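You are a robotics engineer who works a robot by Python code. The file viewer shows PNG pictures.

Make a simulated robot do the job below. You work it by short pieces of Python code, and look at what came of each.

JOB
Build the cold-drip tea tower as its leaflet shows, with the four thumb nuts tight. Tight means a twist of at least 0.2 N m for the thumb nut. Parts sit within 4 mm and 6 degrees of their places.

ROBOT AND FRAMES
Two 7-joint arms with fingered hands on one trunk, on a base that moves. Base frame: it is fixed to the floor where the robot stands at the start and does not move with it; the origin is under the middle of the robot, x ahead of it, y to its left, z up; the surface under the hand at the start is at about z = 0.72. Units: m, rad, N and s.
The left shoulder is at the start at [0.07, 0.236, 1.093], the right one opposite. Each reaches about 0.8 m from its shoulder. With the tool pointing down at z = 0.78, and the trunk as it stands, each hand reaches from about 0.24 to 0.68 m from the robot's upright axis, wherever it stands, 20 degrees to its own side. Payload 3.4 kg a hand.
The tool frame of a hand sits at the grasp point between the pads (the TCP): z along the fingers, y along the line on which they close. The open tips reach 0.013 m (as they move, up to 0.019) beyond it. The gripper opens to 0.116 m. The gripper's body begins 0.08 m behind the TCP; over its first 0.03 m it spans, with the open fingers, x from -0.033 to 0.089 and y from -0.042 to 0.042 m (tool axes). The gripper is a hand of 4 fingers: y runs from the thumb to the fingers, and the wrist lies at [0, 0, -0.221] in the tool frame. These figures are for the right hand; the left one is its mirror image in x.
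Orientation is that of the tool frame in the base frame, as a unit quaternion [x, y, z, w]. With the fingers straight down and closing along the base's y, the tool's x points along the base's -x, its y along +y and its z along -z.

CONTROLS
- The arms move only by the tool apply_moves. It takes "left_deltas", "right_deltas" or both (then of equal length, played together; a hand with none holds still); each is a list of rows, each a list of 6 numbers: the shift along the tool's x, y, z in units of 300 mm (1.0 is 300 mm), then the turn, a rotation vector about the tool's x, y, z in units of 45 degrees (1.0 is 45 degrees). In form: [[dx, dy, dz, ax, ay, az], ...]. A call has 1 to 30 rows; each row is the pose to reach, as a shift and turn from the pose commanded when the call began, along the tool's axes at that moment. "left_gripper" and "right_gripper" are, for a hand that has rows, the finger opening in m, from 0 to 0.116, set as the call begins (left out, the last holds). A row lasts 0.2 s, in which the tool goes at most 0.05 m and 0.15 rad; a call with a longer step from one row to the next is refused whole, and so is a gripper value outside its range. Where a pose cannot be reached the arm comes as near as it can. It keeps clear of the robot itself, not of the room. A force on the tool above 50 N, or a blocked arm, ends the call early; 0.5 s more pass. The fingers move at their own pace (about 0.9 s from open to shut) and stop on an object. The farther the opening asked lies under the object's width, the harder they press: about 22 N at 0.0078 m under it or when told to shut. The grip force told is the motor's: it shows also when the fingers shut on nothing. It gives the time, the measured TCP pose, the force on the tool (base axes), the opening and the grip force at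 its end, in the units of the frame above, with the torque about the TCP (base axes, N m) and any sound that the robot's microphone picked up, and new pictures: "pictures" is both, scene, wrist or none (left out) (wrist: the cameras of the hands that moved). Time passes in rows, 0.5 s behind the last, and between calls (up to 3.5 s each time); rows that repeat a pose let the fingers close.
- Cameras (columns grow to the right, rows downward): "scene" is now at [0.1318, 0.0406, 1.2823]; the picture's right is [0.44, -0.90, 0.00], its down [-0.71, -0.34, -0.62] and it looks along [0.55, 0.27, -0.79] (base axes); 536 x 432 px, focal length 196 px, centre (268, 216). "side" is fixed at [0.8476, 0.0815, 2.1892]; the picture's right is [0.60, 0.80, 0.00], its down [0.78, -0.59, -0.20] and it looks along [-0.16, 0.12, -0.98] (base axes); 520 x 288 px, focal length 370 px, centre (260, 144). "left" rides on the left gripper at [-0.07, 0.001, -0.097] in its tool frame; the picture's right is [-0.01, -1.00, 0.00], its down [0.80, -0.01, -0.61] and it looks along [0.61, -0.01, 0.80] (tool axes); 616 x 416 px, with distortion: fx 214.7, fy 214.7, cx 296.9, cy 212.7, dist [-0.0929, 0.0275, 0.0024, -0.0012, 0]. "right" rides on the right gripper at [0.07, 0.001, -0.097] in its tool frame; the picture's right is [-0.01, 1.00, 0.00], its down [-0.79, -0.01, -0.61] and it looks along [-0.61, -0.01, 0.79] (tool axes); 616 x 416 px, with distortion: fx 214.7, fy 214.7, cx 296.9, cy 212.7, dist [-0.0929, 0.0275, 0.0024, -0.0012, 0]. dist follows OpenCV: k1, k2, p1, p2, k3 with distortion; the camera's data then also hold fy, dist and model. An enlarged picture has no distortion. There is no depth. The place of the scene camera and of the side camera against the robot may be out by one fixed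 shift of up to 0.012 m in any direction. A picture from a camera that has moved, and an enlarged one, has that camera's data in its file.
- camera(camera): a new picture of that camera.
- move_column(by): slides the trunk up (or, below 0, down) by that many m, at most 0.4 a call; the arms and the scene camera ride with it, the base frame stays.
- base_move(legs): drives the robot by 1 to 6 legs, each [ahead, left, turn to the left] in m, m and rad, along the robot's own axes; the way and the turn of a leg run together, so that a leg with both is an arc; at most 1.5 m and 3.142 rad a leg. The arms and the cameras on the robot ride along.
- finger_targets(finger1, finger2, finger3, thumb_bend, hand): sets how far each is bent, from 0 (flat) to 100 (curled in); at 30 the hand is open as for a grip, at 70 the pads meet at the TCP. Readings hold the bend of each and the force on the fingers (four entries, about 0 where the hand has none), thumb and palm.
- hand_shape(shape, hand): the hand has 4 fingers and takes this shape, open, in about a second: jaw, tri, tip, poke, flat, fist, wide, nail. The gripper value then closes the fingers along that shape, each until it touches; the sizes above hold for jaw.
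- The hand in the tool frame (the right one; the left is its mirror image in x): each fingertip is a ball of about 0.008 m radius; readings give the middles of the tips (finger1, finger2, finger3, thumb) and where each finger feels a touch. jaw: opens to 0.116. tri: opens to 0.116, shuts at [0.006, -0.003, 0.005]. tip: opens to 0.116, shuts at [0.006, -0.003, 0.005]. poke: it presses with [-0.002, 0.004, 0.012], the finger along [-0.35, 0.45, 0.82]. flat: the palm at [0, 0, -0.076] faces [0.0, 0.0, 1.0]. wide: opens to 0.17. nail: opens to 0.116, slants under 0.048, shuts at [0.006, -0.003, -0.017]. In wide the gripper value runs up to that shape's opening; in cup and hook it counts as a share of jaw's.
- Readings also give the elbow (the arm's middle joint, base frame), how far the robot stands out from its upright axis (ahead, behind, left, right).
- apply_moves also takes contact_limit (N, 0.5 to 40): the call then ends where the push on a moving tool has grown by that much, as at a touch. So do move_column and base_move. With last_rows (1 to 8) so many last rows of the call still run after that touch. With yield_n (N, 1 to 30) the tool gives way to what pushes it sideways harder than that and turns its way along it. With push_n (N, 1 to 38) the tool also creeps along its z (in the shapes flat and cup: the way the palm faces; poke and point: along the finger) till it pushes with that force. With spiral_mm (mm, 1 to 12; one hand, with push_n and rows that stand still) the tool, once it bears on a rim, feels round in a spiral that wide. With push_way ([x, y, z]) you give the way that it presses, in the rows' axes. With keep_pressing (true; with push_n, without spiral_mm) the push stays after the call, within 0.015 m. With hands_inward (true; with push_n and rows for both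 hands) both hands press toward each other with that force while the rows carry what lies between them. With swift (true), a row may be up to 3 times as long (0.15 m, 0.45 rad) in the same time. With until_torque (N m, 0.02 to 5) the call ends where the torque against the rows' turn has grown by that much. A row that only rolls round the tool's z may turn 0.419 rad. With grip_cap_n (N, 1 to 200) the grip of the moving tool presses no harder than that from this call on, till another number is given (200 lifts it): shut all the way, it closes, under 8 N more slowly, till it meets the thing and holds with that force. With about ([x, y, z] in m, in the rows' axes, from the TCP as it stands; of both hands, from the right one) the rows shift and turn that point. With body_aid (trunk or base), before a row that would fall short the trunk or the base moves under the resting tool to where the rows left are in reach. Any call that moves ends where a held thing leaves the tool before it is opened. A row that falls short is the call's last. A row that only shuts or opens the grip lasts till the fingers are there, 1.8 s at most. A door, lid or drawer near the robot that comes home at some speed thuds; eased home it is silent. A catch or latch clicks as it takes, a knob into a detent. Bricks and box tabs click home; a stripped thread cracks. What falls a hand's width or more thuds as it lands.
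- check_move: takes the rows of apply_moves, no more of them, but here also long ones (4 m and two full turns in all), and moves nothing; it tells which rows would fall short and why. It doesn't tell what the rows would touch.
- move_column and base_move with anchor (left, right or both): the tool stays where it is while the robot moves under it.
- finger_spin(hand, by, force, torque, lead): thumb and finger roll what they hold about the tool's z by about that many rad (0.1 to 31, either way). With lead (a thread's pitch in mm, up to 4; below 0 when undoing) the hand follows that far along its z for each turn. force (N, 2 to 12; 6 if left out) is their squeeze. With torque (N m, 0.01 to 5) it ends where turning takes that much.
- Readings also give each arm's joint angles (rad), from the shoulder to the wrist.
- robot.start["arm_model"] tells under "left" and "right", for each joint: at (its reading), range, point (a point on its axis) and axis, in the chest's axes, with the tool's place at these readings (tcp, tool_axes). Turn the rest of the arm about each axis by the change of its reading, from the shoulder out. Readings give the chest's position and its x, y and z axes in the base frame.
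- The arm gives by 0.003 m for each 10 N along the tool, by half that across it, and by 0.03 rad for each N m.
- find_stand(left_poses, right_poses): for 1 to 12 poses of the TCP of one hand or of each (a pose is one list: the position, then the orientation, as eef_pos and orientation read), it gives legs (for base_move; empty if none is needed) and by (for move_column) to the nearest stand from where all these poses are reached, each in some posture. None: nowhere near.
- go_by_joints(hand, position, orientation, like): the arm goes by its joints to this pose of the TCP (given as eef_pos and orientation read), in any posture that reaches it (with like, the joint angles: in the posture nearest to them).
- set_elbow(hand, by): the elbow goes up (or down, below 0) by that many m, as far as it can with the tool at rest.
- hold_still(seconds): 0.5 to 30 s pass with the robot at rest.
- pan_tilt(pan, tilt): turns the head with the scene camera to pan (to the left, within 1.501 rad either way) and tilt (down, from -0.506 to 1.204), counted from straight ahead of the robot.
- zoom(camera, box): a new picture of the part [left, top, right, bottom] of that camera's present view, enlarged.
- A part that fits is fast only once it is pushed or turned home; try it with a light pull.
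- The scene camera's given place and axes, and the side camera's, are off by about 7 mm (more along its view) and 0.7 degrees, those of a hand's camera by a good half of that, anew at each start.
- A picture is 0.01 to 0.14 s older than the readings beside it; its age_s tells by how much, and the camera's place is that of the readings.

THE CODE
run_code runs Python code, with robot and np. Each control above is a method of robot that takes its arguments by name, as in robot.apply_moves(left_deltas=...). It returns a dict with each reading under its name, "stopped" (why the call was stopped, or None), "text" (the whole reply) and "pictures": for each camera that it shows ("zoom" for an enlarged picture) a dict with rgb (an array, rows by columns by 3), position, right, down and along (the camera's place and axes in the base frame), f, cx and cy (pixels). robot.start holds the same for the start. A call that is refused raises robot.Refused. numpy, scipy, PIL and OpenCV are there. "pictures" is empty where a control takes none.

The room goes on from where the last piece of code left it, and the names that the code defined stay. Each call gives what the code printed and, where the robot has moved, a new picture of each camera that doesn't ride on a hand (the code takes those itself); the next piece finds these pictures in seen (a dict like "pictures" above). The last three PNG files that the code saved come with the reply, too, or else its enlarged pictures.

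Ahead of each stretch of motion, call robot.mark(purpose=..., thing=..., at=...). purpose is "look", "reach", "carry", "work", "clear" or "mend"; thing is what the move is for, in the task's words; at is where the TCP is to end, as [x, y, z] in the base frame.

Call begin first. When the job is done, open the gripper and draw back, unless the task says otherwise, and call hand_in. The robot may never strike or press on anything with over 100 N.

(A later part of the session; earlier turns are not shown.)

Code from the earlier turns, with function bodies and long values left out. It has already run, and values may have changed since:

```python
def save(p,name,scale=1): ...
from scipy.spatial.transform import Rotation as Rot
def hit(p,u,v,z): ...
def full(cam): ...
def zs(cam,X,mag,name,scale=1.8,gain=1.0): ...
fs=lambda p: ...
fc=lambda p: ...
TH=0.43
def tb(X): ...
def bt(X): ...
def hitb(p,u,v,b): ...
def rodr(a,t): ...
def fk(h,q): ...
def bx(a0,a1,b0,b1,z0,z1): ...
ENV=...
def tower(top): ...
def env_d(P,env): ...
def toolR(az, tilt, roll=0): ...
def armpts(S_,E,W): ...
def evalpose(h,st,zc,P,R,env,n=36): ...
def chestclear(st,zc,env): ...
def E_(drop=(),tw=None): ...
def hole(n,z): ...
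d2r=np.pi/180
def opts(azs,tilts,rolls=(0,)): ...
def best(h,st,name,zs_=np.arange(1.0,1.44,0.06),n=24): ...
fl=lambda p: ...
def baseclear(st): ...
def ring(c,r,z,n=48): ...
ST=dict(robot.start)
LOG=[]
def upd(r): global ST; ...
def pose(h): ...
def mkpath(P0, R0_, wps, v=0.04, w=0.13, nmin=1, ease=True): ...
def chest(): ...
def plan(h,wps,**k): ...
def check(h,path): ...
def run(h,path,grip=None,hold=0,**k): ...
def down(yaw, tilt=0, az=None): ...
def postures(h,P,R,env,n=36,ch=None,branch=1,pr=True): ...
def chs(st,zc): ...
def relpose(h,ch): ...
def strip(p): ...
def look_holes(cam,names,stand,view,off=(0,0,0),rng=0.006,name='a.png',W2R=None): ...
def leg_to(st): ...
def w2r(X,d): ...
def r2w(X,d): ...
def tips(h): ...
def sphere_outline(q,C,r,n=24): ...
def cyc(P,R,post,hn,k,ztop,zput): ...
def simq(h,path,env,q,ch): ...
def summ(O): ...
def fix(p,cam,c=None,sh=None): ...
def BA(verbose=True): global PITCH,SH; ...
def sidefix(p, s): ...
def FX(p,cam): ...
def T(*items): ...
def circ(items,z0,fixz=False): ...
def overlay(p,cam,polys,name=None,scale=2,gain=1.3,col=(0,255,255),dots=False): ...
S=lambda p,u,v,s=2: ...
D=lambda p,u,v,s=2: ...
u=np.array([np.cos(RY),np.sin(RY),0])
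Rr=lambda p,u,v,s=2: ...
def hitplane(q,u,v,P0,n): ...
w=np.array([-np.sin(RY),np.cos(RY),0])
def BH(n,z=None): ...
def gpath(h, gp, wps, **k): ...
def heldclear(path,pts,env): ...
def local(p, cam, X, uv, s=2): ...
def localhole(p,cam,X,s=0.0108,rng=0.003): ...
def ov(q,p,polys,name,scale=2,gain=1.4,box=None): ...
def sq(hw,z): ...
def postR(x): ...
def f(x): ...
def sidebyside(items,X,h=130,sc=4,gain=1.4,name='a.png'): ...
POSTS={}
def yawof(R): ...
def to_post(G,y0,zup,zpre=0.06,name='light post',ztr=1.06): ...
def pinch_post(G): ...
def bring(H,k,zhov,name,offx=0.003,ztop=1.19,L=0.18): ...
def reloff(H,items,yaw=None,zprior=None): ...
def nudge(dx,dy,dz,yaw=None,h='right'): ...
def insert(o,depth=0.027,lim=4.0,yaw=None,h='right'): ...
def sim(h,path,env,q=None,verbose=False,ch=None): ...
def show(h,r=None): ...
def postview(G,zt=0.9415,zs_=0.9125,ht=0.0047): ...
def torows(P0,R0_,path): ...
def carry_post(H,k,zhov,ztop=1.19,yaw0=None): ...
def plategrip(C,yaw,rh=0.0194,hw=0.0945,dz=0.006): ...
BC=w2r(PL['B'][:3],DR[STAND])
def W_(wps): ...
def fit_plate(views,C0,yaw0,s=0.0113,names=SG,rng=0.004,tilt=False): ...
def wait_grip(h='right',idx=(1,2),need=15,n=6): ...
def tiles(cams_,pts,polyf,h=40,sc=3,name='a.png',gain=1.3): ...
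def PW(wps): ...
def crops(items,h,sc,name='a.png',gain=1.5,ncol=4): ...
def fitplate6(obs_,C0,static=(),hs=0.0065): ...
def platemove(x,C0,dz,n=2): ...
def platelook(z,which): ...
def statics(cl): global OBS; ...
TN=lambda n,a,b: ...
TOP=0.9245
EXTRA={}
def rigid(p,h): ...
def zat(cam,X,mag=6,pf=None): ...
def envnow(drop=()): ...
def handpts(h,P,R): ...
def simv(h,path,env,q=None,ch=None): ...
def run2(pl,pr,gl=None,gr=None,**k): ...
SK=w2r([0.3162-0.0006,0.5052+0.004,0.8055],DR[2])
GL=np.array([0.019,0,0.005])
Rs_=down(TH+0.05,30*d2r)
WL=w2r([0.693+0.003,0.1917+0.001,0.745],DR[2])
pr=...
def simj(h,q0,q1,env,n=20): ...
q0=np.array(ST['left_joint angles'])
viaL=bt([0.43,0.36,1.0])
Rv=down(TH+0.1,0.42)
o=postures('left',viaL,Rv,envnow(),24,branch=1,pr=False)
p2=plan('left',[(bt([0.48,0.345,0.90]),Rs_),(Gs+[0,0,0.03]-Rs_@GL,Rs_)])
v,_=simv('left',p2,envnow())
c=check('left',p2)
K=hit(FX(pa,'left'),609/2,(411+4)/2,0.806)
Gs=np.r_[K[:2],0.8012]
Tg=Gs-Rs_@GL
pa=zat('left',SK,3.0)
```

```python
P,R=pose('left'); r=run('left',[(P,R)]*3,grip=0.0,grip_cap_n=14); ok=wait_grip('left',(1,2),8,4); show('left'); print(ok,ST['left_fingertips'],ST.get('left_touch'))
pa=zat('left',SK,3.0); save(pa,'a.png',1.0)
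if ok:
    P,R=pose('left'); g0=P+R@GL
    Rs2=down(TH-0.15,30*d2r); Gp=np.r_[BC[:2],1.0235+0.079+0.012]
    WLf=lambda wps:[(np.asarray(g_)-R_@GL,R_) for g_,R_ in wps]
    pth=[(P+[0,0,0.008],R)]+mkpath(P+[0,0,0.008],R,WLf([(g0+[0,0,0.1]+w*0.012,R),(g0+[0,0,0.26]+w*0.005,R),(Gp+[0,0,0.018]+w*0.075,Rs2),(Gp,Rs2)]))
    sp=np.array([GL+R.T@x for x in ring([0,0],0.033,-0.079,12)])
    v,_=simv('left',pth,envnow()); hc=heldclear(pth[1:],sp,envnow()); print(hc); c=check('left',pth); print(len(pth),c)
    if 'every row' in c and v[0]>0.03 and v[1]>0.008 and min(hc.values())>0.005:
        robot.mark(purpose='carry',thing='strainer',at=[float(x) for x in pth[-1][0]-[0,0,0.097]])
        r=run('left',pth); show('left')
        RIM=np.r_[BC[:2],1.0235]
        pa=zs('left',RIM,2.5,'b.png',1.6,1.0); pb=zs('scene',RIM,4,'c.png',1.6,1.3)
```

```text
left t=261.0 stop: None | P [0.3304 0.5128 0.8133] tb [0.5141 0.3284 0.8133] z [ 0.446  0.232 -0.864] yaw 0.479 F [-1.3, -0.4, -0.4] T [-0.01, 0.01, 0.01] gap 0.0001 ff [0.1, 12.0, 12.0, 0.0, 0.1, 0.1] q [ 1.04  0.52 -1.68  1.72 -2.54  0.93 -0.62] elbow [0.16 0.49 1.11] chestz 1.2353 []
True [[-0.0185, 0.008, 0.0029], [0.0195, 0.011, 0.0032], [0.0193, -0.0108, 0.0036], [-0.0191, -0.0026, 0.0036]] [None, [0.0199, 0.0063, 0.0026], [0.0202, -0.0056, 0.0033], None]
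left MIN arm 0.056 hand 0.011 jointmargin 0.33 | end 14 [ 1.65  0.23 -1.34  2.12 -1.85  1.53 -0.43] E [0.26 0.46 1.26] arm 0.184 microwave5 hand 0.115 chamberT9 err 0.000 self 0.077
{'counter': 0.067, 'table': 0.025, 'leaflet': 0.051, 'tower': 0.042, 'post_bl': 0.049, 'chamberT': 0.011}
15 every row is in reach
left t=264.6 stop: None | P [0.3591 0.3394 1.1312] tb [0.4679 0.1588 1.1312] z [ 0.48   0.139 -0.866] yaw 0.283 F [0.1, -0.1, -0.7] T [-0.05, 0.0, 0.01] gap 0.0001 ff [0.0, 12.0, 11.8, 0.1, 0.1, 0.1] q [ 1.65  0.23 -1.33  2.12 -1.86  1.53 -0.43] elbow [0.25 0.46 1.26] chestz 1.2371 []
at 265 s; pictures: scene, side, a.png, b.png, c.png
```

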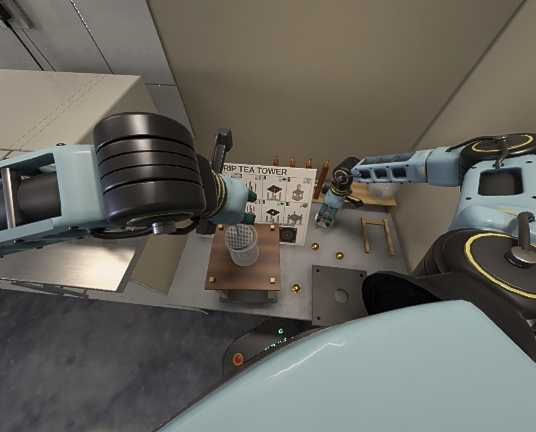

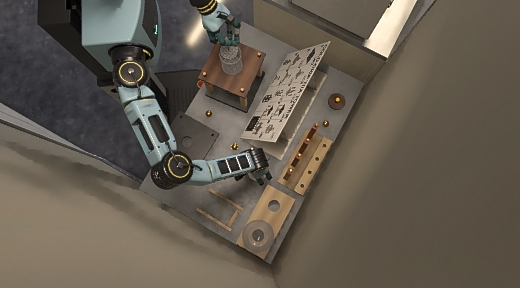

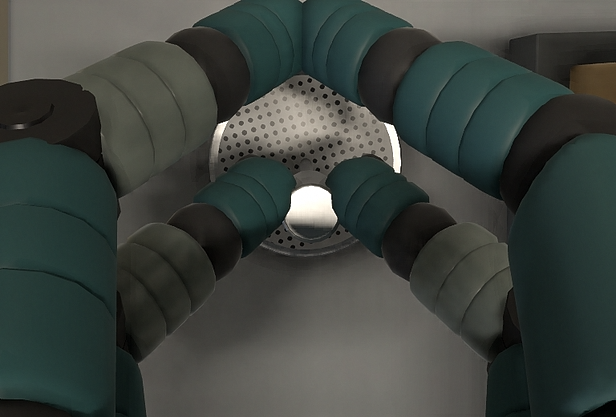

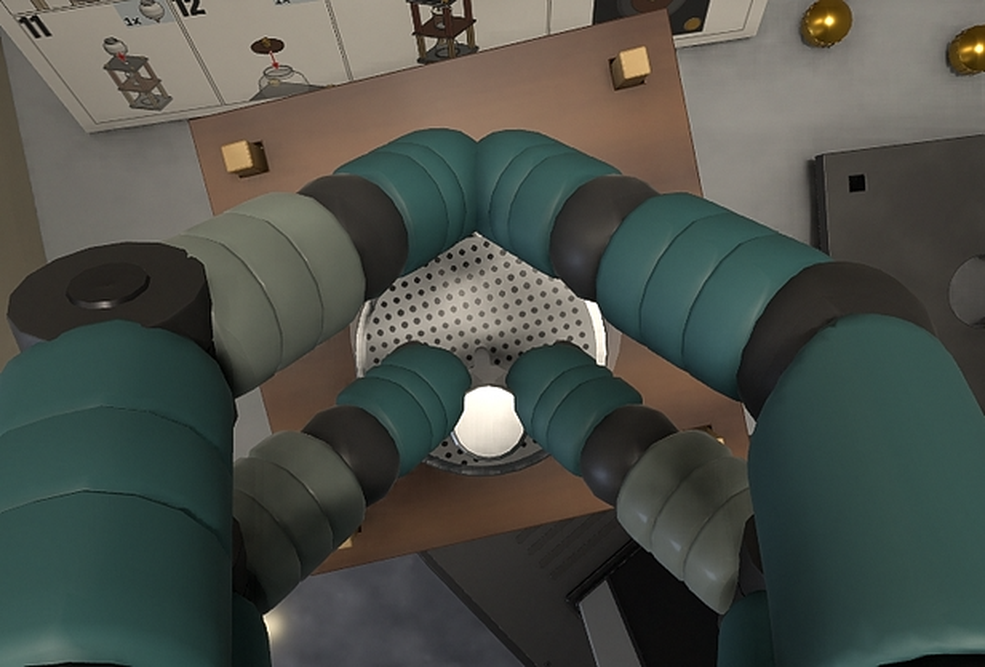

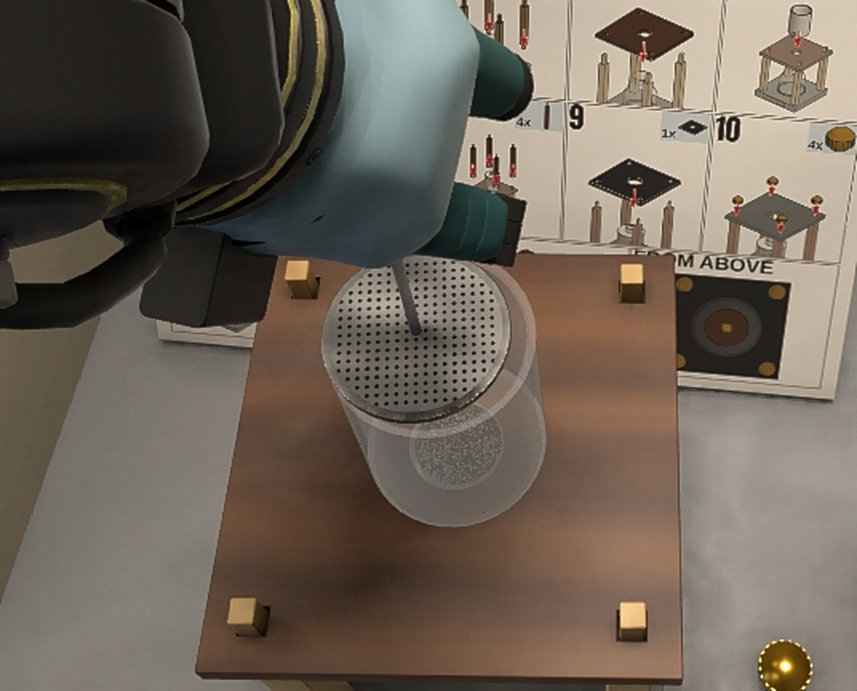

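```python
zd=1.044
d1,e1=circ([(pb,'scene',1.6,[(322,345),(405,418),(511,328),(350,395),(470,398),(350,285),(490,280)])],zd,True)
r1,e2=circ([(pb,'scene',1.6,[(536,335),(425,438),(490,415),(370,422),(515,278)])],1.0235,True)
print(d1,e1,r1,e2,d1[:2]-r1[:2])
d2,e1=circ([(pa,'left',1.6,[(357,345),(607,345),(480,471),(530,461),(435,462)])],zd,True); print('left',d2,e1,BC)
pk2=zat('side',RIM,6); overlay(pk2,'side',[ring(d1,0.0327,zd),ring(r1,0.0375,1.0235)],'a.png',dots=True)
```

```text
[0.3414 0.3337 0.0317 1.044 ] 0.0009 [0.3493 0.3363 0.0382 1.0235] 0.0006 [-0.008  -0.0026]
left [0.345  0.3358 0.0321 1.044 ] 0.0001 [0.3462 0.335  0.7478]
at 265 s; pictures: a.png
```

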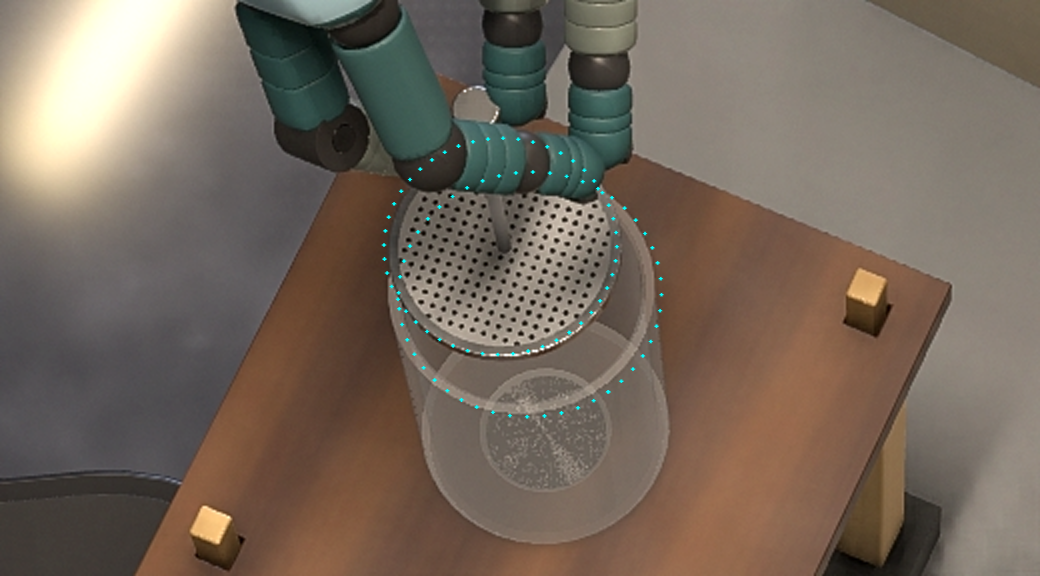

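```python
print('stem foot',T((pb,'scene',1.6,416,331),(pk2,'side',2,504,247)))
d1,e1=circ([(pb,'scene',1.6,[(322,345),(405,418),(511,328),(350,395),(470,398),(350,285),(490,280)]),(pk2,'side',2,[(390,248),(505,355),(620,250),(425,327),(587,322)])],zd); print('disc',d1,e1)
r1,e2=circ([(pb,'scene',1.6,[(536,335),(425,438),(490,415),(370,422),(515,278)]),(pk2,'side',2,[(388,295),(523,417),(657,290),(430,383),(618,380),(625,207)])],1.0235); print('rim',r1,e2)
f1,e2=circ([(pb,'scene',1.6,[(546,440),(455,527),(390,497),(520,500)]),(pk2,'side',2,[(421,430),(545,544),(669,430),(458,511),(632,511)])],0.9245); print('foot',f1,e2)
r2,e=circ([(pa,'left',1.6,[(351,340),(619,345),(490,478),(540,467)])],r1[3],True); print('left rim',r2,e)
d2,e1=circ([(pa,'left',1.6,[(357,345),(607,345),(480,471),(530,461),(435,462)])],d1[3],True); print('left disc',d2,e1)
```

```text
stem foot (array([0.3418, 0.3346, 1.043 ]), array([0.0001, 0.0001]))
disc [0.3421 0.3345 0.032  1.042 ] 0.0008
rim [0.3485 0.335  0.0381 1.0259] 0.0007
foot [0.3483 0.3343 0.0375 0.93  ] 0.0006
left rim [0.3435 0.3343 0.0374 1.0259] 0.0001
left disc [0.3448 0.3357 0.0324 1.042 ] 0.0001
at 265 s; pictures: none, as the robot has not moved
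```

```python
P,R=pose('left'); r=run('left',[(P+[0.004,0,-0.005],R),(P+[0.0057,0.0002,-0.011],R)]); print(pose('left')[0]-P)
pa=zat('left',RIM,3.5); pb=zat('scene',RIM,5); pk2=zat('side',RIM,6)
g=crops([(pa,'left',RIM),(pb,'scene',RIM),(pk2,'side',RIM)],135,1.6,ncol=3,gain=1.2)
```

```text
[ 0.005   0.001  -0.0109]
at 265 s; pictures: scene, side, a.png
```

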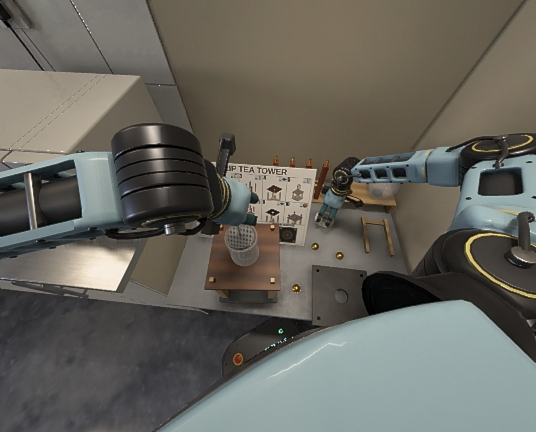

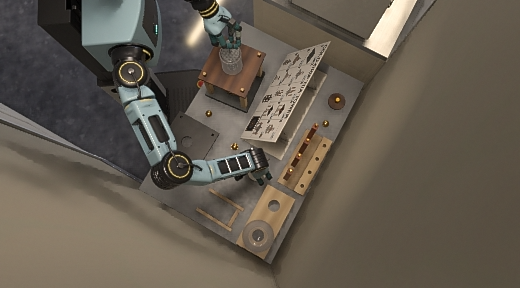

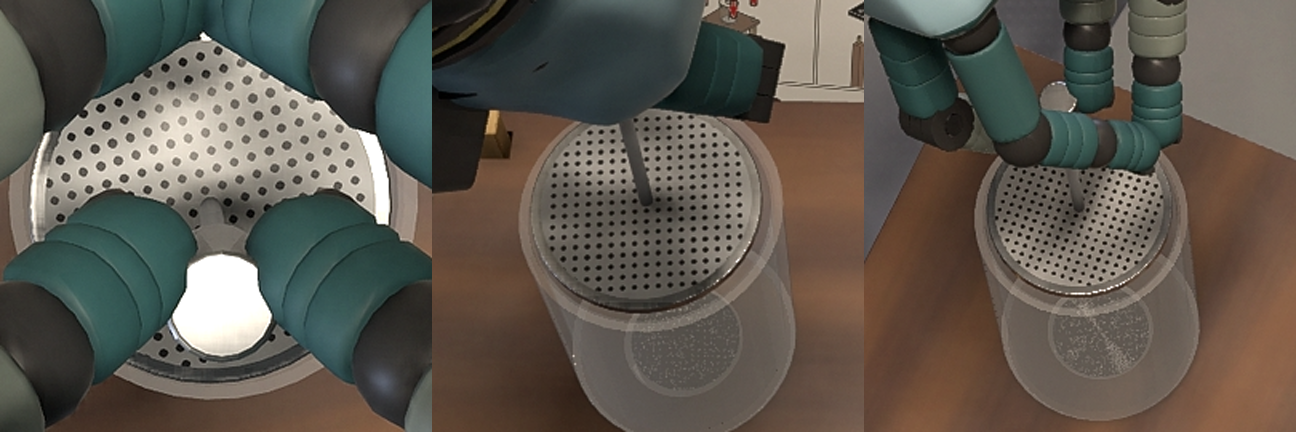

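```python
P,R=pose('left'); gz=(P+R@np.array([0.019,0,0.0035]))[2]; dz=gz-0.0015-(1.0245-0.006); print(gz,dz)
r=run('left',[(P+[0.0003,-0.0003,-z],R) for z in np.linspace(0,dz,16)[1:]],contact_limit=2.0); show('left'); print(pose('left')[0]-P)
pa=zat('left',RIM,2.2); pb=zat('scene',RIM-[0,0,0.03],3.5); pk2=zat('side',RIM-[0,0,0.03],6)
g=crops([(pa,'left',RIM),(pb,'scene',RIM-[0,0,0.03]),(pk2,'side',RIM-[0,0,0.03])],135,1.6,ncol=3,gain=1.2)
```

```text
1.107796378008235 0.08779637800823492
left t=269.5 stop: None | P [0.3655 0.3396 1.0311] tb [0.4738 0.1563 1.0311] z [ 0.478  0.143 -0.867] yaw 0.284 F [0.6, 0.7, -1.0] T [-0.02, -0.02, -0.01] gap 0.0001 ff [0.1, 11.9, 11.9, 0.1, 0.0, 0.1] q [ 1.5   0.24 -1.57  2.14 -2.12  1.4  -0.37] elbow [0.25 0.46 1.22] chestz 1.2371 []
[ 0.0014 -0.0008 -0.0892]
at 269 s; pictures: scene, side, a.png
```

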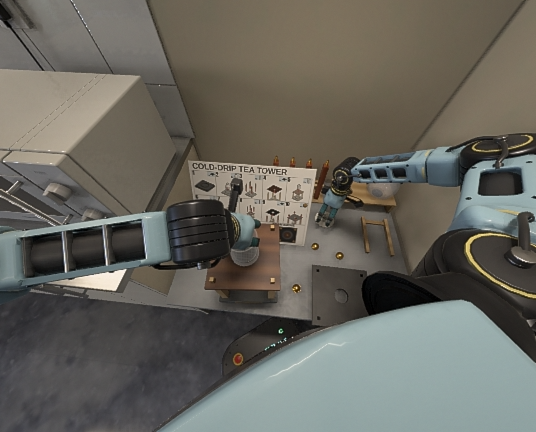

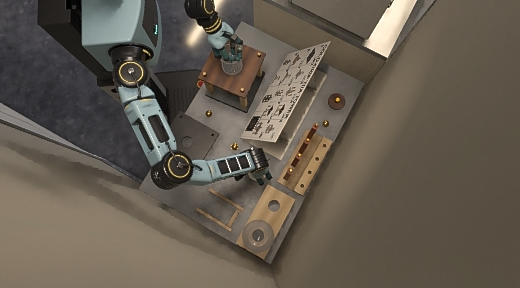

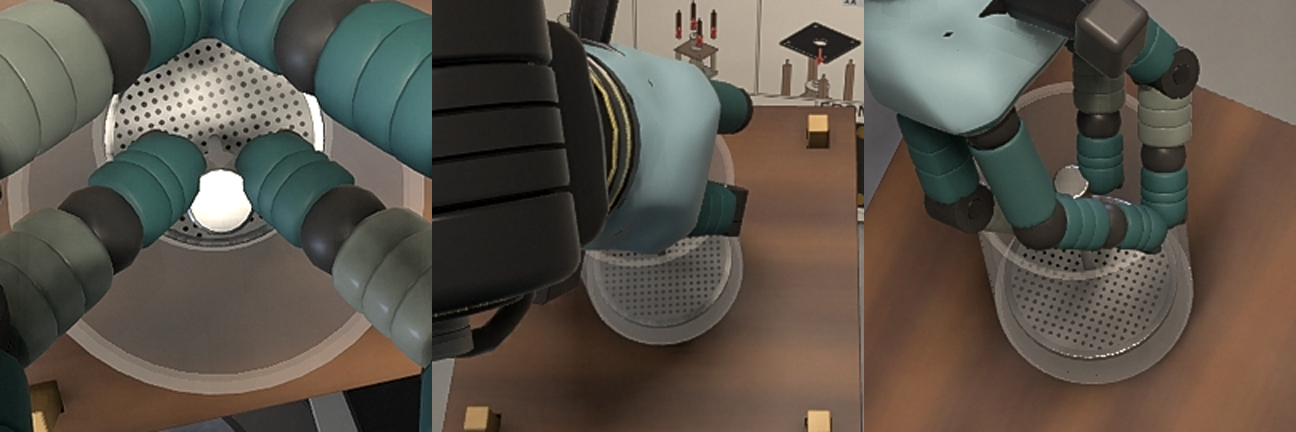

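```python
P,R=pose('left')
r=run('left',[(P-[0,0,z],R) for z in (0.0015,0.003,0.0045,0.006,0.0075,0.009)],contact_limit=1.8); show('left'); print(pose('left')[0]-P,ST.get('left_touch'))
```

```text
left t=270.7 stop: stopped in row 4 (left hand): the force on the tool changed by as much as was asked; the commanded pose now lies on the row's line, as far along as the tool got | P [0.3668 0.3402 1.0305] tb [0.4752 0.1563 1.0305] z [ 0.478  0.143 -0.867] yaw 0.284 F [-0.9, 0.9, -0.4] T [0.0, -0.01, -0.03] gap 0.0001 ff [0.0, 11.8, 11.9, 0.1, 0.0, 0.0] q [ 1.5   0.23 -1.57  2.14 -2.13  1.39 -0.37] elbow [0.25 0.45 1.22] chestz 1.2371 []
[ 0.0013  0.0006 -0.0006] [None, [0.0206, 0.0057, 0.0029], [0.0202, -0.0047, 0.0031], None]
at 271 s; pictures: scene, side
```

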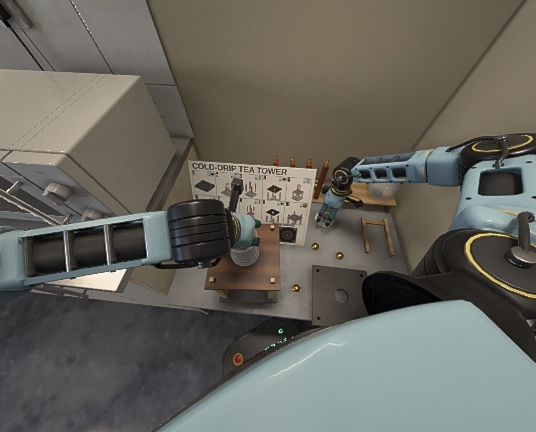

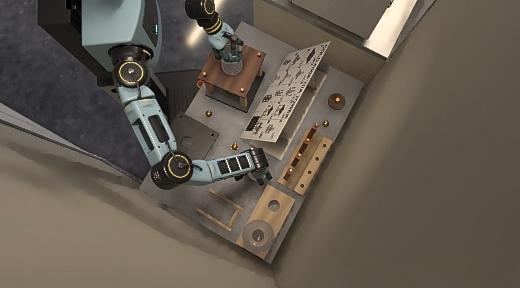

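```python
P,R=pose('left')
park=bt([0.25,0.43,1.07]); Rk=down(TH-0.9,55*d2r)
p2=mkpath(P+[0,0,0.04],R,[(P+[0,0,0.06]-u*0.02+w*0.03,R),(bt([0.33,0.36,1.09]),down(TH-0.6,45*d2r)),(park,Rk)])
v,_=simv('left',[(P+[0,0,0.04],R)]+p2,envnow()); print(check('left',p2))
robot.mark(purpose='clear',thing='strainer',at=[float(x) for x in park])
r=run('left',[(P+[0,0,0.0005],R)]*2,grip=0.015); show('left'); print(r['text'][-300:] if 'sound' in r['text'] else '')
r=run('left',[(P+[0,0,z],R) for z in (0.008,0.022,0.04)]); 
if v[0]>0.03 and v[2]>0.05:
    p2=plan('left',[(P+[0,0,0.06]-u*0.02+w*0.03,R),(bt([0.33,0.36,1.09]),down(TH-0.6,45*d2r)),(park,Rk)])
    r=run('left',p2,grip=0.116); show('left')
pa=zs('left',RIM-[0,0,0.05],2.2,'a.png',1.6,1.2); pb=zs('scene',RIM-[0,0,0.05],4.5,'b.png',1.4,1.3)
pc=zat('right',WL,2.2); overlay(pc,'right',[ring(WL,0.016,0.745,24),ring(WL,0.040,0.732)],'c.png',dots=True,gain=1.0,scale=1.6,col=(255,0,0))
```

```text
left MIN arm 0.177 hand 0.057 jointmargin -0.06 | end 11 [ 1.36  1.88 -1.54  2.21 -0.65  1.14 -3.04] E [-0.14  0.47  1.25] arm 0.285 counter11 hand 0.164 counter10 err 0.000 self 0.183
left hand would fall short: row 5, 6, 7, 8, 9, 10, 11 (row 5: joint 4 at its end (1 is at the shoulder); short by 0.037 m and 0.087 rad; another posture of the arm reaches the last pose; with body_aid the robot looks for a place from which the rows are in reach)
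left t=271.9 stop: None | P [0.3653 0.3385 1.0307] tb [0.4732 0.1554 1.0307] z [ 0.478  0.143 -0.867] yaw 0.284 F [0.2, 0.1, -0.1] T [-0.05, -0.02, 0.03] gap 0.0142 ff [0.0, 0.0, 0.0, 0.0, 0.0, 0.0] q [ 1.5   0.24 -1.57  2.14 -2.13  1.39 -0.37] elbow [0.25 0.45 1.22] chestz 1.2371 []
at 273 s; pictures: scene, side, a.png, b.png, c.png
```

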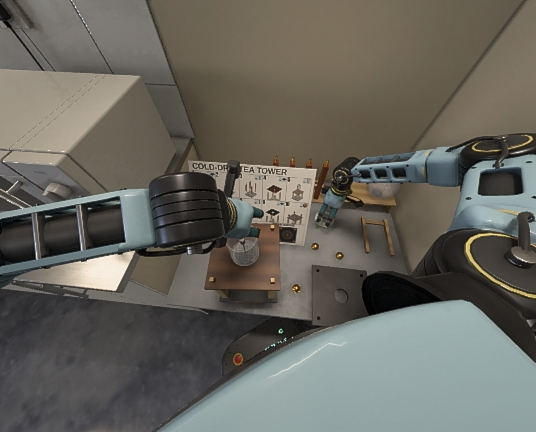

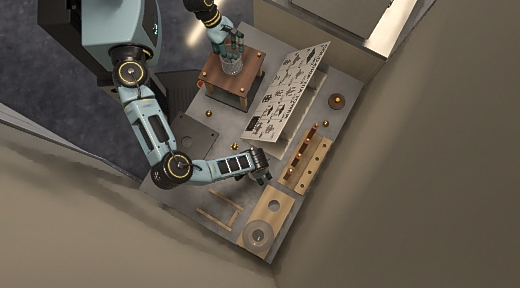

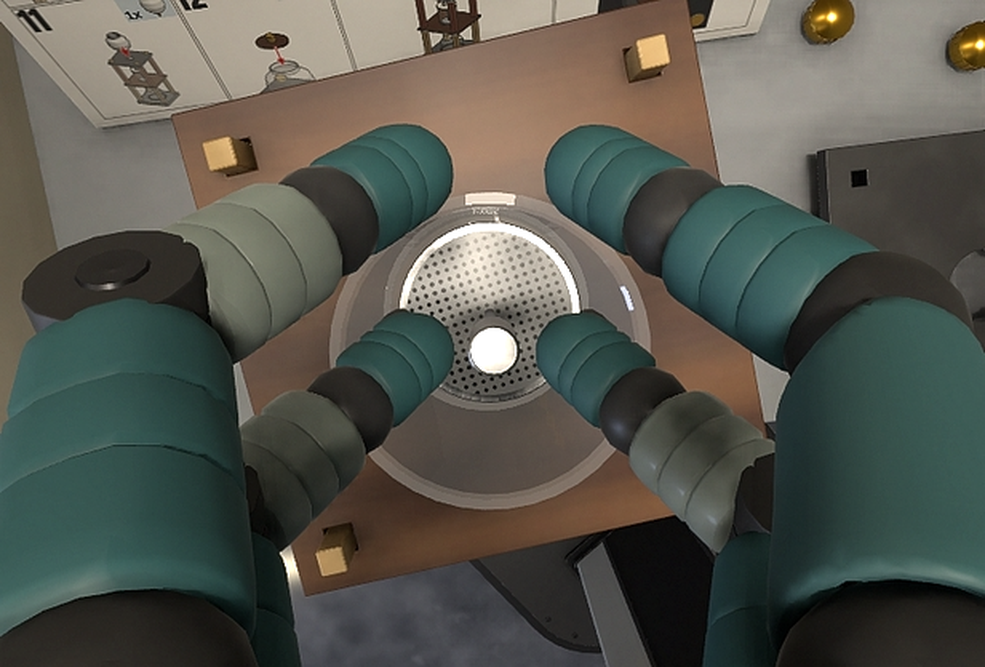

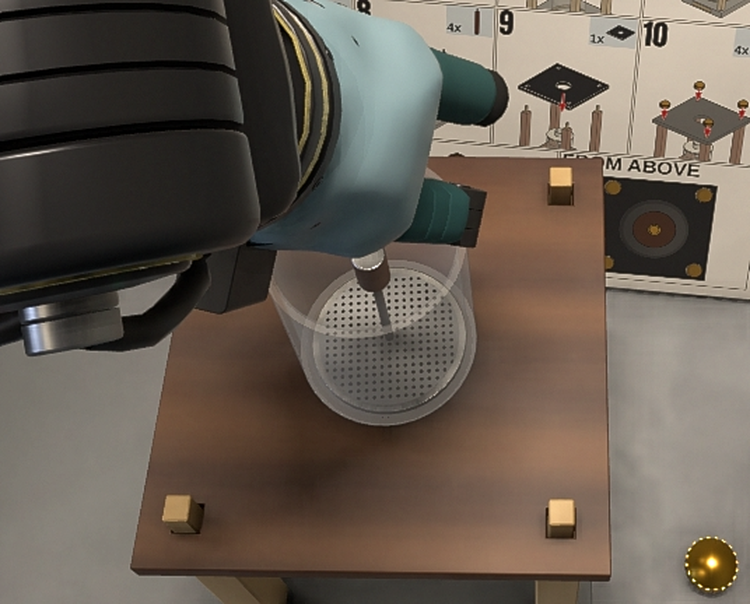

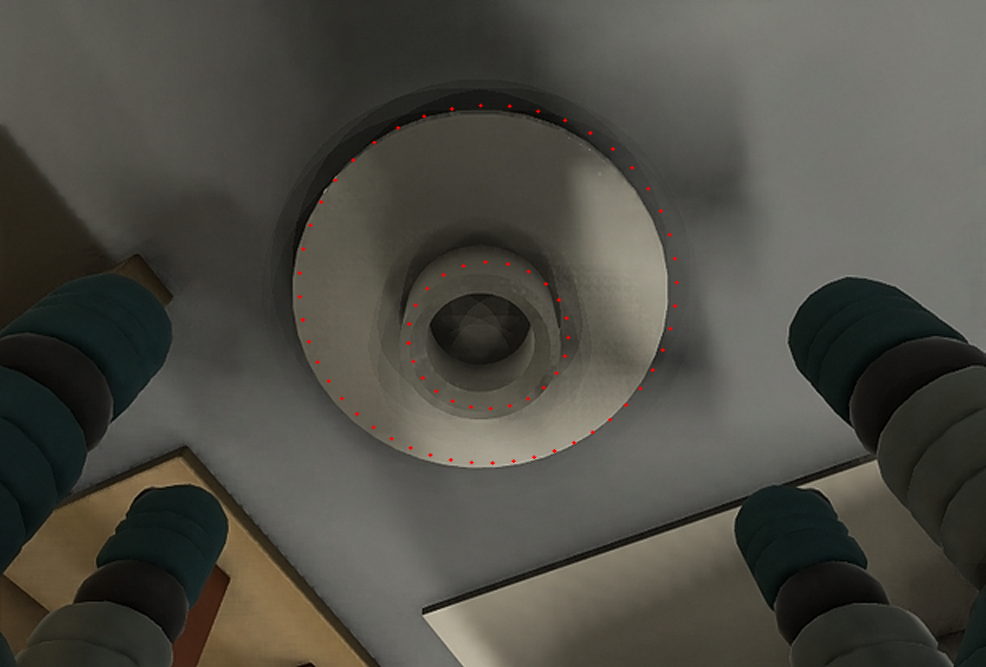

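```python
import inspect
show('left'); show('right')
print(ENV)
print(POSTS, EXTRA, TOP)
```

```text
left t=272.9 stop: None | P [0.3673 0.34   1.0704] tb [0.4756 0.1559 1.0704] z [ 0.478  0.143 -0.867] yaw 0.284 F [0.0, 0.7, -0.6] T [0.02, 0.06, -0.01] gap 0.0142 ff [0.0, 0.0, 0.1, 0.0, 0.1, 0.0] q [ 1.56  0.23 -1.48  2.13 -2.01  1.44 -0.4 ] elbow [0.26 0.46 1.24] chestz 1.2371 []
right t=272.9 stop: None | P [0.6952 0.1884 0.7859] tb [ 0.7105 -0.1186  0.7859] z [-0.001  0.001 -1.   ] yaw 1.534 F [-0.5, 0.9, -0.4] T [0.0, 0.0, -0.02] gap 0.0893 ff [0.1, 0.0, 0.1, 0.0, 0.0, 0.0] q [ 1.3   1.32 -1.99  1.55 -1.64  0.89  1.33] elbow [ 0.54 -0.28  1.2 ] chestz 1.2371 []
{'backwall': ([1.225, 0.5, 1.5], [0.275, 1.5, 1.5], None), 'rightwall': ([0.0, -0.713, 1.5], [2.0, 0.28700000000000003, 1.5], None), 'counter': ([0.635, 0.97, 0.455], [0.31499999999999995, 0.53, 0.455], None), 'microwave': ([0.685, 0.74, 1.05], [0.195, 0.26, 0.14999999999999997], None), 'table': ([0.6275000000000001, 0.012499999999999983, 0.7075], [0.2965, 0.4115, 0.017500000000000016], None), 'leaflet': ([0.657, 0.178, 0.855], [0.003, 0.21, 0.149], array([[ 0.8628,  0.    ,  0.5055],
       [ 0.    ,  1.    ,  0.    ],
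       [-0.5055,  0.    ,  0.8628]])), 'stand': ([0.8300000000000001, -0.2725, 0.752], [0.06, 0.1275, 0.03200000000000003], None), 'globe': ([0.8300000000000001, -0.329, 0.8400000000000001], [0.055999999999999994, 0.055999999999999994, 0.06], None), 'chamber': ([0.8300000000000001, -0.20600000000000002, 0.8315], [0.03699999999999998, 0.03699999999999999, 0.05149999999999999], None), 'dark': ([0.8245, 0.010000000000000002, 0.838], [0.01150000000000001, 0.10200000000000001, 0.10799999999999998], None), 'light': ([0.8935, 0.008, 0.837], [0.01150000000000001, 0.10200000000000001, 0.10699999999999998], None), 'carafe': ([0.452, -0.325, 0.7825], [0.045999999999999985, 0.045999999999999985, 0.0625], None)}
{'fl': 0.942, 'bl': 0.942, 'fr': 0.942, 'br': 0.942} {'chamberT': ([0.45599999999999996, 0.16, 0.972], [0.038000000000000006, 0.038000000000000006, 0.05199999999999999], None)} 0.9245
at 273 s; pictures: none, as the robot has not moved
```

```python
ps=full('scene'); save(ps,'a.png',2)
pd_=full('side'); save(pd_,'b.png',2)
pl_=full('left'); save(pl_,'c.png',1.5)
```

```text
at 273 s; pictures: a.png, b.png, c.png
```

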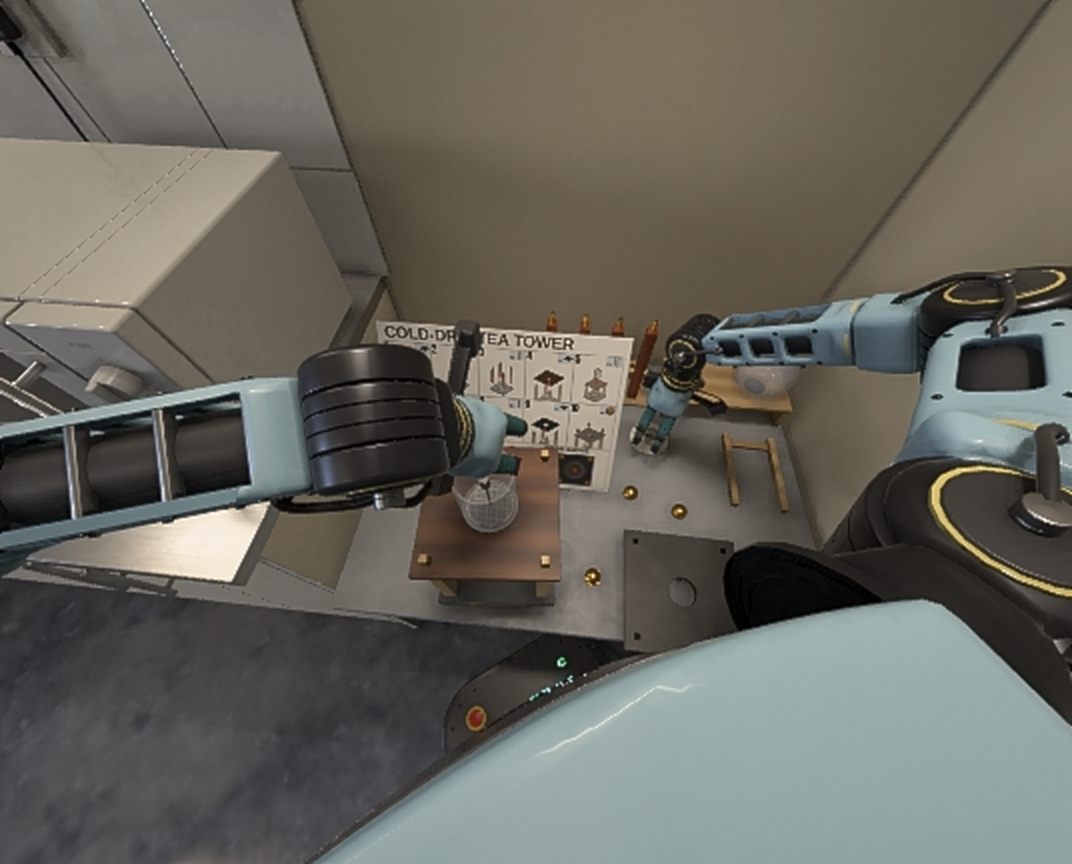

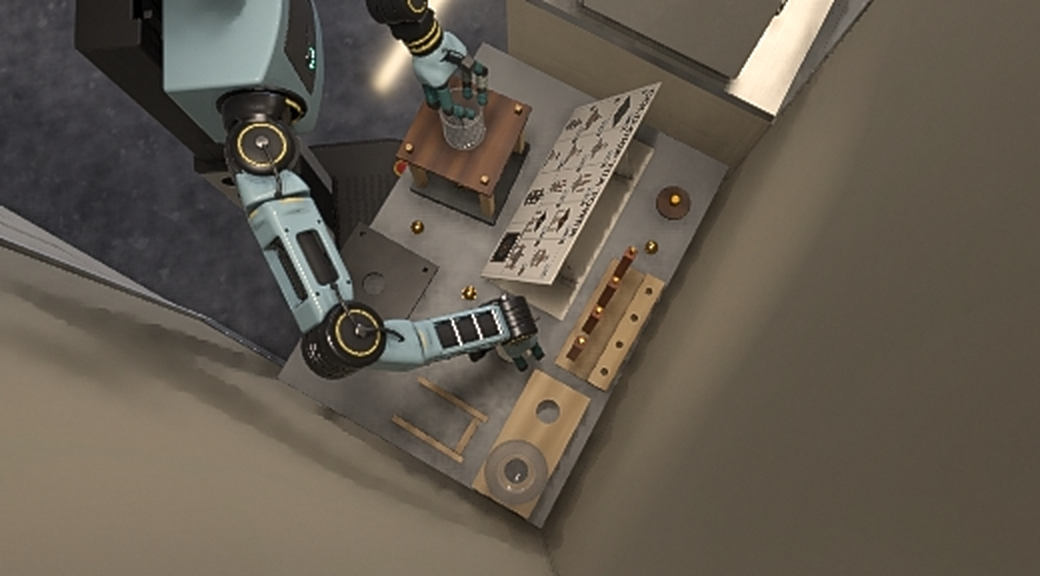

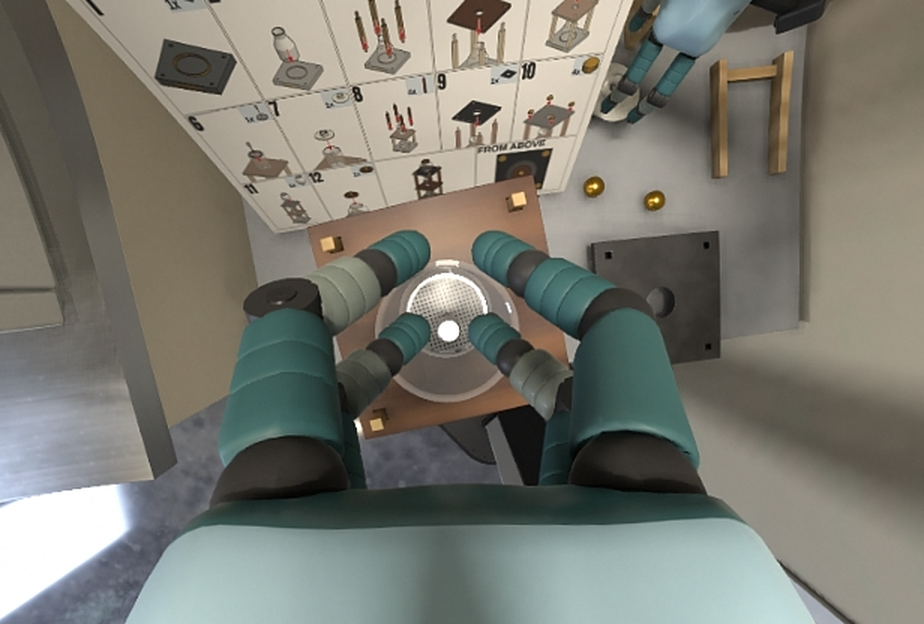

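```python
last=None
for s in LOG:
    p=np.array(s['left_eef_pos']); 
    if last is None or np.linalg.norm(p-last)>0.03:
        R=Rot.from_quat(s['left_orientation']).as_matrix()
        print(round(s.get('time',0),1) if 'time' in s else '', tb(p).round(3), R[:,2].round(2), np.round(s['left_joint angles'],2), round(s['chest position'][2],3), np.round(s['right_eef_pos'],2))
        last=p
print(list(ST.keys()))
print(robot.start['arm_model']['left'])
```

```text
[0.424 0.135 1.045] [-0. -0. -1.] [ 0.21  2.22  0.2   2.19 -0.81  1.52 -0.98] 1.093 [0.47 0.05 1.09]
 [0.423 0.136 1.17 ] [-0. -0. -1.] [ 0.21  2.22  0.2   2.18 -0.81  1.52 -0.98] 1.215 [0.47 0.05 1.08]
 [0.296 0.542 1.17 ] [ 0. -0. -1.] [ 0.21  2.22  0.2   2.18 -0.81  1.52 -0.98] 1.215 [0.31 0.52 1.09]
 [0.23  0.47  1.171] [-0. -0. -1.] [ 0.21  2.22  0.19  2.19 -0.82  1.51 -0.98] 1.221 [0.41 0.35 1.02]
 [0.229 0.472 1.31 ] [ 0. -0. -1.] [ 0.2   2.22  0.18  2.2  -0.82  1.5  -0.98] 1.362 [0.46 0.29 1.04]
 [0.23 0.47 1.36] [-0.   -0.01 -1.  ] [ 0.2   2.22  0.18  2.2  -0.82  1.5  -0.98] 1.413 [ 0.68 -0.05  0.83]
 [0.23  0.47  1.183] [-0. -0. -1.] [ 0.2   2.22  0.18  2.2  -0.82  1.5  -0.97] 1.237 [0.84 0.15 0.92]
 [0.429 0.36  1.   ] [ 0.35  0.2  -0.91] [ 1.36  0.88 -1.48  2.26 -2.04  1.33 -0.67] 1.236 [0.69 0.19 0.79]
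 [0.514 0.331 0.845] [ 0.44  0.23 -0.87] [ 1.1   0.56 -1.66  1.79 -2.48  0.99 -0.63] 1.235 [0.7  0.19 0.79]
 [0.514 0.329 0.814] [ 0.44  0.23 -0.87] [ 1.04  0.53 -1.68  1.72 -2.54  0.93 -0.62] 1.235 [0.7  0.19 0.79]
 [0.468 0.159 1.131] [ 0.48  0.14 -0.87] [ 1.65  0.23 -1.33  2.12 -1.86  1.53 -0.43] 1.237 [0.7  0.19 0.79]
 [0.474 0.156 1.031] [ 0.48  0.14 -0.87] [ 1.5   0.24 -1.57  2.14 -2.12  1.4  -0.37] 1.237 [0.7  0.19 0.79]
 [0.476 0.156 1.07 ] [ 0.48  0.14 -0.87] [ 1.56  0.23 -1.48  2.13 -2.01  1.44 -0.4 ] 1.237 [0.7  0.19 0.79]
['stopped', 'text', 'clock', 'left_eef_pos', 'left_orientation', 'left_wrist_force', 'left_ft_torque', 'left_finger_gap', 'left_grip_force', 'left_shape', 'left_bend', 'left_finger forces', 'left_fingertips', 'left_joint angles', 'left_elbow', 'right_eef_pos', 'right_orientation', 'right_wrist_force', 'right_ft_torque', 'right_finger_gap', 'right_grip_force', 'right_shape', 'right_bend', 'right_finger forces', 'right_fingertips', 'right_joint angles', 'right_elbow', "left joints allow a turn about the tool's z of", 'trunk travel left (down, up)', 'robot x, y, heading', 'stands out', 'chest position', 'chest axes', 'head pan, tilt']
{'at': [0.43092, 2.07956, -0.21171, 1.85651, -1.05366, 1.67709, -1.42157], 'range': [[-1.15192, 2.96706], [-0.40143, 2.56563], [-2.56563, 2.56563], [0.03491, 2.51327], [-2.86234, 2.86234], [-2.00713, 2.00713], [-3.00197, 3.00197]], 'point': [[0.0676, 0.1672, 0.0005], [0.0676, 0.2341, 0.0007], [0.0508, 0.3057, 0.0371], [0.0393, 0.4756, 0.129], [0.1369, 0.4861, 0.1538], [0.3398, 0.4555, 0.1763], [0.34, 0.4557, 0.1213]], 'axis': [[0.0, -1.0, -0.0018], [0.9076, -0.0008, 0.4198], [0.2045, -0.8726, -0.4436], [0.1677, 0.4777, -0.8623], [-0.9829, 0.1481, -0.1091], [0.1487, 0.9889, 0.0034], [-0.0034, -0.0029, 1.0]], 'slides':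 [False, False, False, False, False, False, False], 'tcp': [0.3405, 0.4562, -0.0451], 'tool_axes': [[-1.0, 0.0, -0.0034], [0.0, 1.0, 0.0029], [0.0034, 0.0029, -1.0]]}
at 273 s; pictures: none, as the robot has not moved
```

```python
import io,contextlib,itertools,time
envL=envnow()
P0,R0=pose('left')
def camview(h,P,R,X):
    m=-1 if h=='left' else 1
    c=P+R@np.array([0.07*m,0.001,-0.097]); al=R@np.array([-0.61*m,-0.01,0.8]); rt=R@np.array([-0.01,1.0*m,0]); dn=R@np.array([-0.8*m,-0.01,-0.61])
    D=np.atleast_2d(X)-c; z=D@al
    return np.c_[D@rt/z*214.7+296.9, D@dn/z*214.7+212.7, np.linalg.norm(D,axis=1)]
XT=np.array([BH(n,0.94) for n in ('fl','bl','fr','br')]+[np.r_[BC[:2],1.025]])
res=[]
t0=time.time()
for a,b,z,yw,tl in itertools.product((0.3,0.36,0.42),(0.38,0.43),(1.02,1.08,1.14),(-1.3,-0.9,-0.5),(15,30,45)):
    P=bt([a,b,z]); R=down(TH+yw,np.radians(tl))
    V=camview('left',P,R,XT)
    if not((V[:,0]>20).all() and (V[:,0]<596).all() and (V[:,1]>10).all() and (V[:,1]<300).all()): continue
    pth=mkpath(P0,R0,[(P,R)])
    with contextlib.redirect_stdout(io.StringIO()): v,q=simv('left',pth,envL)
    res.append((min(v[0],v[1],v[2]*0.25),a,b,z,yw,tl,v,q.round(2),V.round(2)))
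res.sort(key=lambda r:-r[0]); print(len(res),time.time()-t0)
for r in res[:14]: print(r[:8], r[8][:,:2].astype(int).tolist(), r[8][:,2])
```

```text
20 1.1113719940185547
(-0.105, 0.42, 0.38, 1.14, -0.5, 30, [0.163, 0.063, -0.42], array([ 1.67,  1.08, -1.36,  2.14, -1.36,  1.79, -3.43])) [[401, 172], [349, 80], [492, 115], [444, 16], [470, 64]] [0.36 0.36 0.44 0.44 0.32]
(-0.1325, 0.42, 0.38, 1.14, -0.5, 45, [0.173, 0.062, -0.53], array([ 1.59,  1.28, -1.38,  2.26, -1.4 ,  1.47, -3.53])) [[398, 208], [342, 129], [474, 157], [417, 83], [445, 110]] [0.36 0.37 0.44 0.46 0.33]
(-0.135, 0.42, 0.38, 1.08, -0.5, 45, [0.156, 0.057, -0.54], array([ 1.54,  1.3 , -1.54,  2.29, -1.54,  1.31, -3.54])) [[421, 201], [352, 105], [513, 139], [442, 51], [491, 70]] [0.31 0.32 0.4  0.42 0.29]
(-0.1525, 0.36, 0.38, 1.14, -0.5, 45, [0.193, 0.062, -0.61], array([ 1.6 ,  1.53, -1.36,  2.44, -1.33,  1.47, -3.61])) [[377, 174], [324, 98], [453, 125], [398, 54], [418, 70]] [0.36 0.39 0.45 0.48 0.35]
(-0.1575, 0.36, 0.38, 1.08, -0.5, 45, [0.19, 0.057, -0.63], array([ 1.55,  1.56, -1.55,  2.46, -1.52,  1.31, -3.63])) [[395, 159], [330, 68], [486, 101], [418, 17], [455, 19]] [0.31 0.35 0.41 0.44 0.31]
(-0.175, 0.42, 0.43, 1.14, -0.5, 45, [0.163, 0.046, -0.7], array([ 1.59,  1.32, -1.39,  2.13, -1.39,  1.48, -3.71])) [[425, 193], [369, 115], [500, 143], [442, 70], [480, 92]] [0.38 0.39 0.48 0.49 0.37]
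(-0.18, 0.42, 0.43, 1.08, -0.5, 45, [0.148, 0.046, -0.72], array([ 1.54,  1.34, -1.54,  2.15, -1.5 ,  1.32, -3.72])) [[454, 182], [384, 89], [544, 122], [472, 36], [535, 47]] [0.33 0.35 0.44 0.45 0.33]
(-0.19, 0.3, 0.38, 1.14, -0.5, 45, [0.194, 0.062, -0.76], array([ 1.64,  1.83, -1.35,  2.57, -1.25,  1.49, -3.76])) [[358, 141], [306, 68], [433, 95], [379, 26], [392, 31]] [0.37 0.43 0.46 0.5  0.37]
(-0.195, 0.36, 0.43, 1.14, -0.5, 45, [0.192, 0.061, -0.78], array([ 1.6 ,  1.56, -1.38,  2.29, -1.33,  1.49, -3.79])) [[405, 159], [350, 85], [479, 112], [423, 42], [452, 53]] [0.38 0.42 0.48 0.51 0.38]
(-0.23, 0.3, 0.43, 1.14, -0.5, 45, [0.193, 0.061, -0.92], array([ 1.63,  1.83, -1.39,  2.41, -1.27,  1.51, -3.92])) [[385, 127], [332, 56], [458, 82], [404, 14], [426, 15]] [0.39 0.45 0.49 0.53 0.4 ]
(-0.265, 0.42, 0.38, 1.14, -0.9, 45, [0.137, 0.058, -1.06], array([ 1.56,  1.17, -1.37,  2.01, -1.33,  1.54, -4.06])) [[380, 171], [300, 119], [428, 97], [350, 50], [387, 65]] [0.36 0.37 0.45 0.46 0.33]
(-0.2725, 0.42, 0.38, 1.08, -0.9, 45, [0.116, 0.057, -1.09], array([ 1.51,  1.19, -1.51,  2.03, -1.42,  1.38, -4.1 ])) [[399, 155], [301, 93], [455, 68], [361, 12], [414, 13]] [0.31 0.32 0.41 0.42 0.3 ]
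(-0.2775, 0.36, 0.38, 1.14, -0.9, 45, [0.18, 0.062, -1.11], array([ 1.56,  1.4 , -1.36,  2.19, -1.28,  1.54, -4.11])) [[349, 147], [271, 97], [398, 76], [322, 30], [348, 37]] [0.36 0.39 0.45 0.48 0.35]
(-0.3025, 0.3, 0.38, 1.14, -0.9, 45, [0.194, 0.062, -1.21], array([ 1.58,  1.65, -1.36,  2.34, -1.22,  1.55, -4.21])) [[319, 125], [243, 75], [368, 55], [295, 10], [310, 10]] [0.37 0.42 0.46 0.5  0.37]
at 273 s; pictures: none, as the robot has not moved
```

```python
print(R0.round(3)); print(down(TH-0.15,np.radians(30)).round(3)); print(TH); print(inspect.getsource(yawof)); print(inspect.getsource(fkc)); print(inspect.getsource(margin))
pth=mkpath(P0,R0,[(bt([0.42,0.38,1.14]),down(TH-0.5,np.radians(30)))]); sim('left',pth,envL,verbose=True)
```

```text
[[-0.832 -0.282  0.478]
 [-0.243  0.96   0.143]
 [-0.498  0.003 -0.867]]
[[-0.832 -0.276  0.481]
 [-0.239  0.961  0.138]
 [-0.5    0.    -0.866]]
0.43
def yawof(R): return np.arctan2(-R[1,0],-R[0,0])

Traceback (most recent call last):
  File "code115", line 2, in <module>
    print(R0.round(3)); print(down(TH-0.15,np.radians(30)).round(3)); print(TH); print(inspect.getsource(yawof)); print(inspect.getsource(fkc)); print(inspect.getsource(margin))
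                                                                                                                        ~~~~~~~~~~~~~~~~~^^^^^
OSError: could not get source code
at 273 s; pictures: none, as the robot has not moved
```

```python
pth=mkpath(P0,R0,[(bt([0.42,0.38,1.14]),down(TH-0.5,np.radians(30)))]); sim('left',pth,envL,verbose=True)
print(check('left',pth)); print(margin(np.array(ST['left_joint angles'])), ST["left joints allow a turn about the tool's z of"])
print(fkc('left',np.array(ST['left_joint angles']))[:2]); o_,Rb_=chest(); print(Rb_.T@(P0-o_), Rb_.T@R0)
```

```text
0 [ 1.6   0.32 -1.51  2.26 -1.63  1.43 -1.6 ] E [0.24 0.47 1.25] arm 0.193 chamberT11 hand 0.063 chamberT9 err 0.677 self 0.062
1 [ 1.65  0.47 -1.48  2.22 -1.44  1.62 -2.5 ] E [0.21 0.5  1.26] arm 0.203 microwave8 hand 0.074 chamberT9 err 0.000 self 0.107
2 [ 1.65  0.62 -1.45  2.25 -1.42  1.65 -2.66] E [0.17 0.52 1.26] arm 0.205 microwave9 hand 0.085 chamberT9 err 0.000 self 0.121
3 [ 1.65  0.76 -1.43  2.26 -1.39  1.69 -2.84] E [0.14 0.54 1.26] arm 0.190 microwave11 hand 0.105 chamberT9 err 0.000 self 0.134
4 [ 1.66  0.88 -1.4   2.25 -1.37  1.72 -3.02] E [0.1  0.54 1.26] arm 0.174 microwave11 hand 0.119 microwave8 err 0.000 self 0.144
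5 [ 1.66  0.99 -1.38  2.21 -1.36  1.75 -3.22] E [0.08 0.55 1.26] arm 0.165 microwave11 hand 0.091 microwave8 err 0.000 self 0.153
6 [ 1.67  1.05 -1.36  2.17 -1.36  1.78 -3.36] E [0.06 0.55 1.26] arm 0.163 microwave11 hand 0.072 microwave8 err 0.000 self 0.158
7 [ 1.67  1.08 -1.36  2.14 -1.36  1.79 -3.43] E [0.05 0.55 1.26] arm 0.163 microwave11 hand 0.064 microwave8 err 0.000 self 0.160
7 [ 1.67  1.08 -1.36  2.14 -1.36  1.79 -3.43] E [0.05 0.55 1.26] arm 0.163 microwave11 hand 0.064 microwave8 err 0.000 self 0.160
MIN arm 0.163 hand 0.063 jointmargin -0.42
every row is in reach
0.3822700000000001 [2.618, -3.84]
(array([ 0.3934,  0.0076, -0.1562]), array([[-0.2257, -0.8018,  0.5533],
       [-0.923 ,  0.3578,  0.142 ],
       [-0.3118, -0.4787, -0.8208]]))
[ 0.3528 -0.1003 -0.1667] [[-0.6384  0.6754  0.3692]
 [ 0.5865  0.7375 -0.3348]
 [-0.4984  0.0028 -0.867 ]]
at 273 s; pictures: scene, side
```

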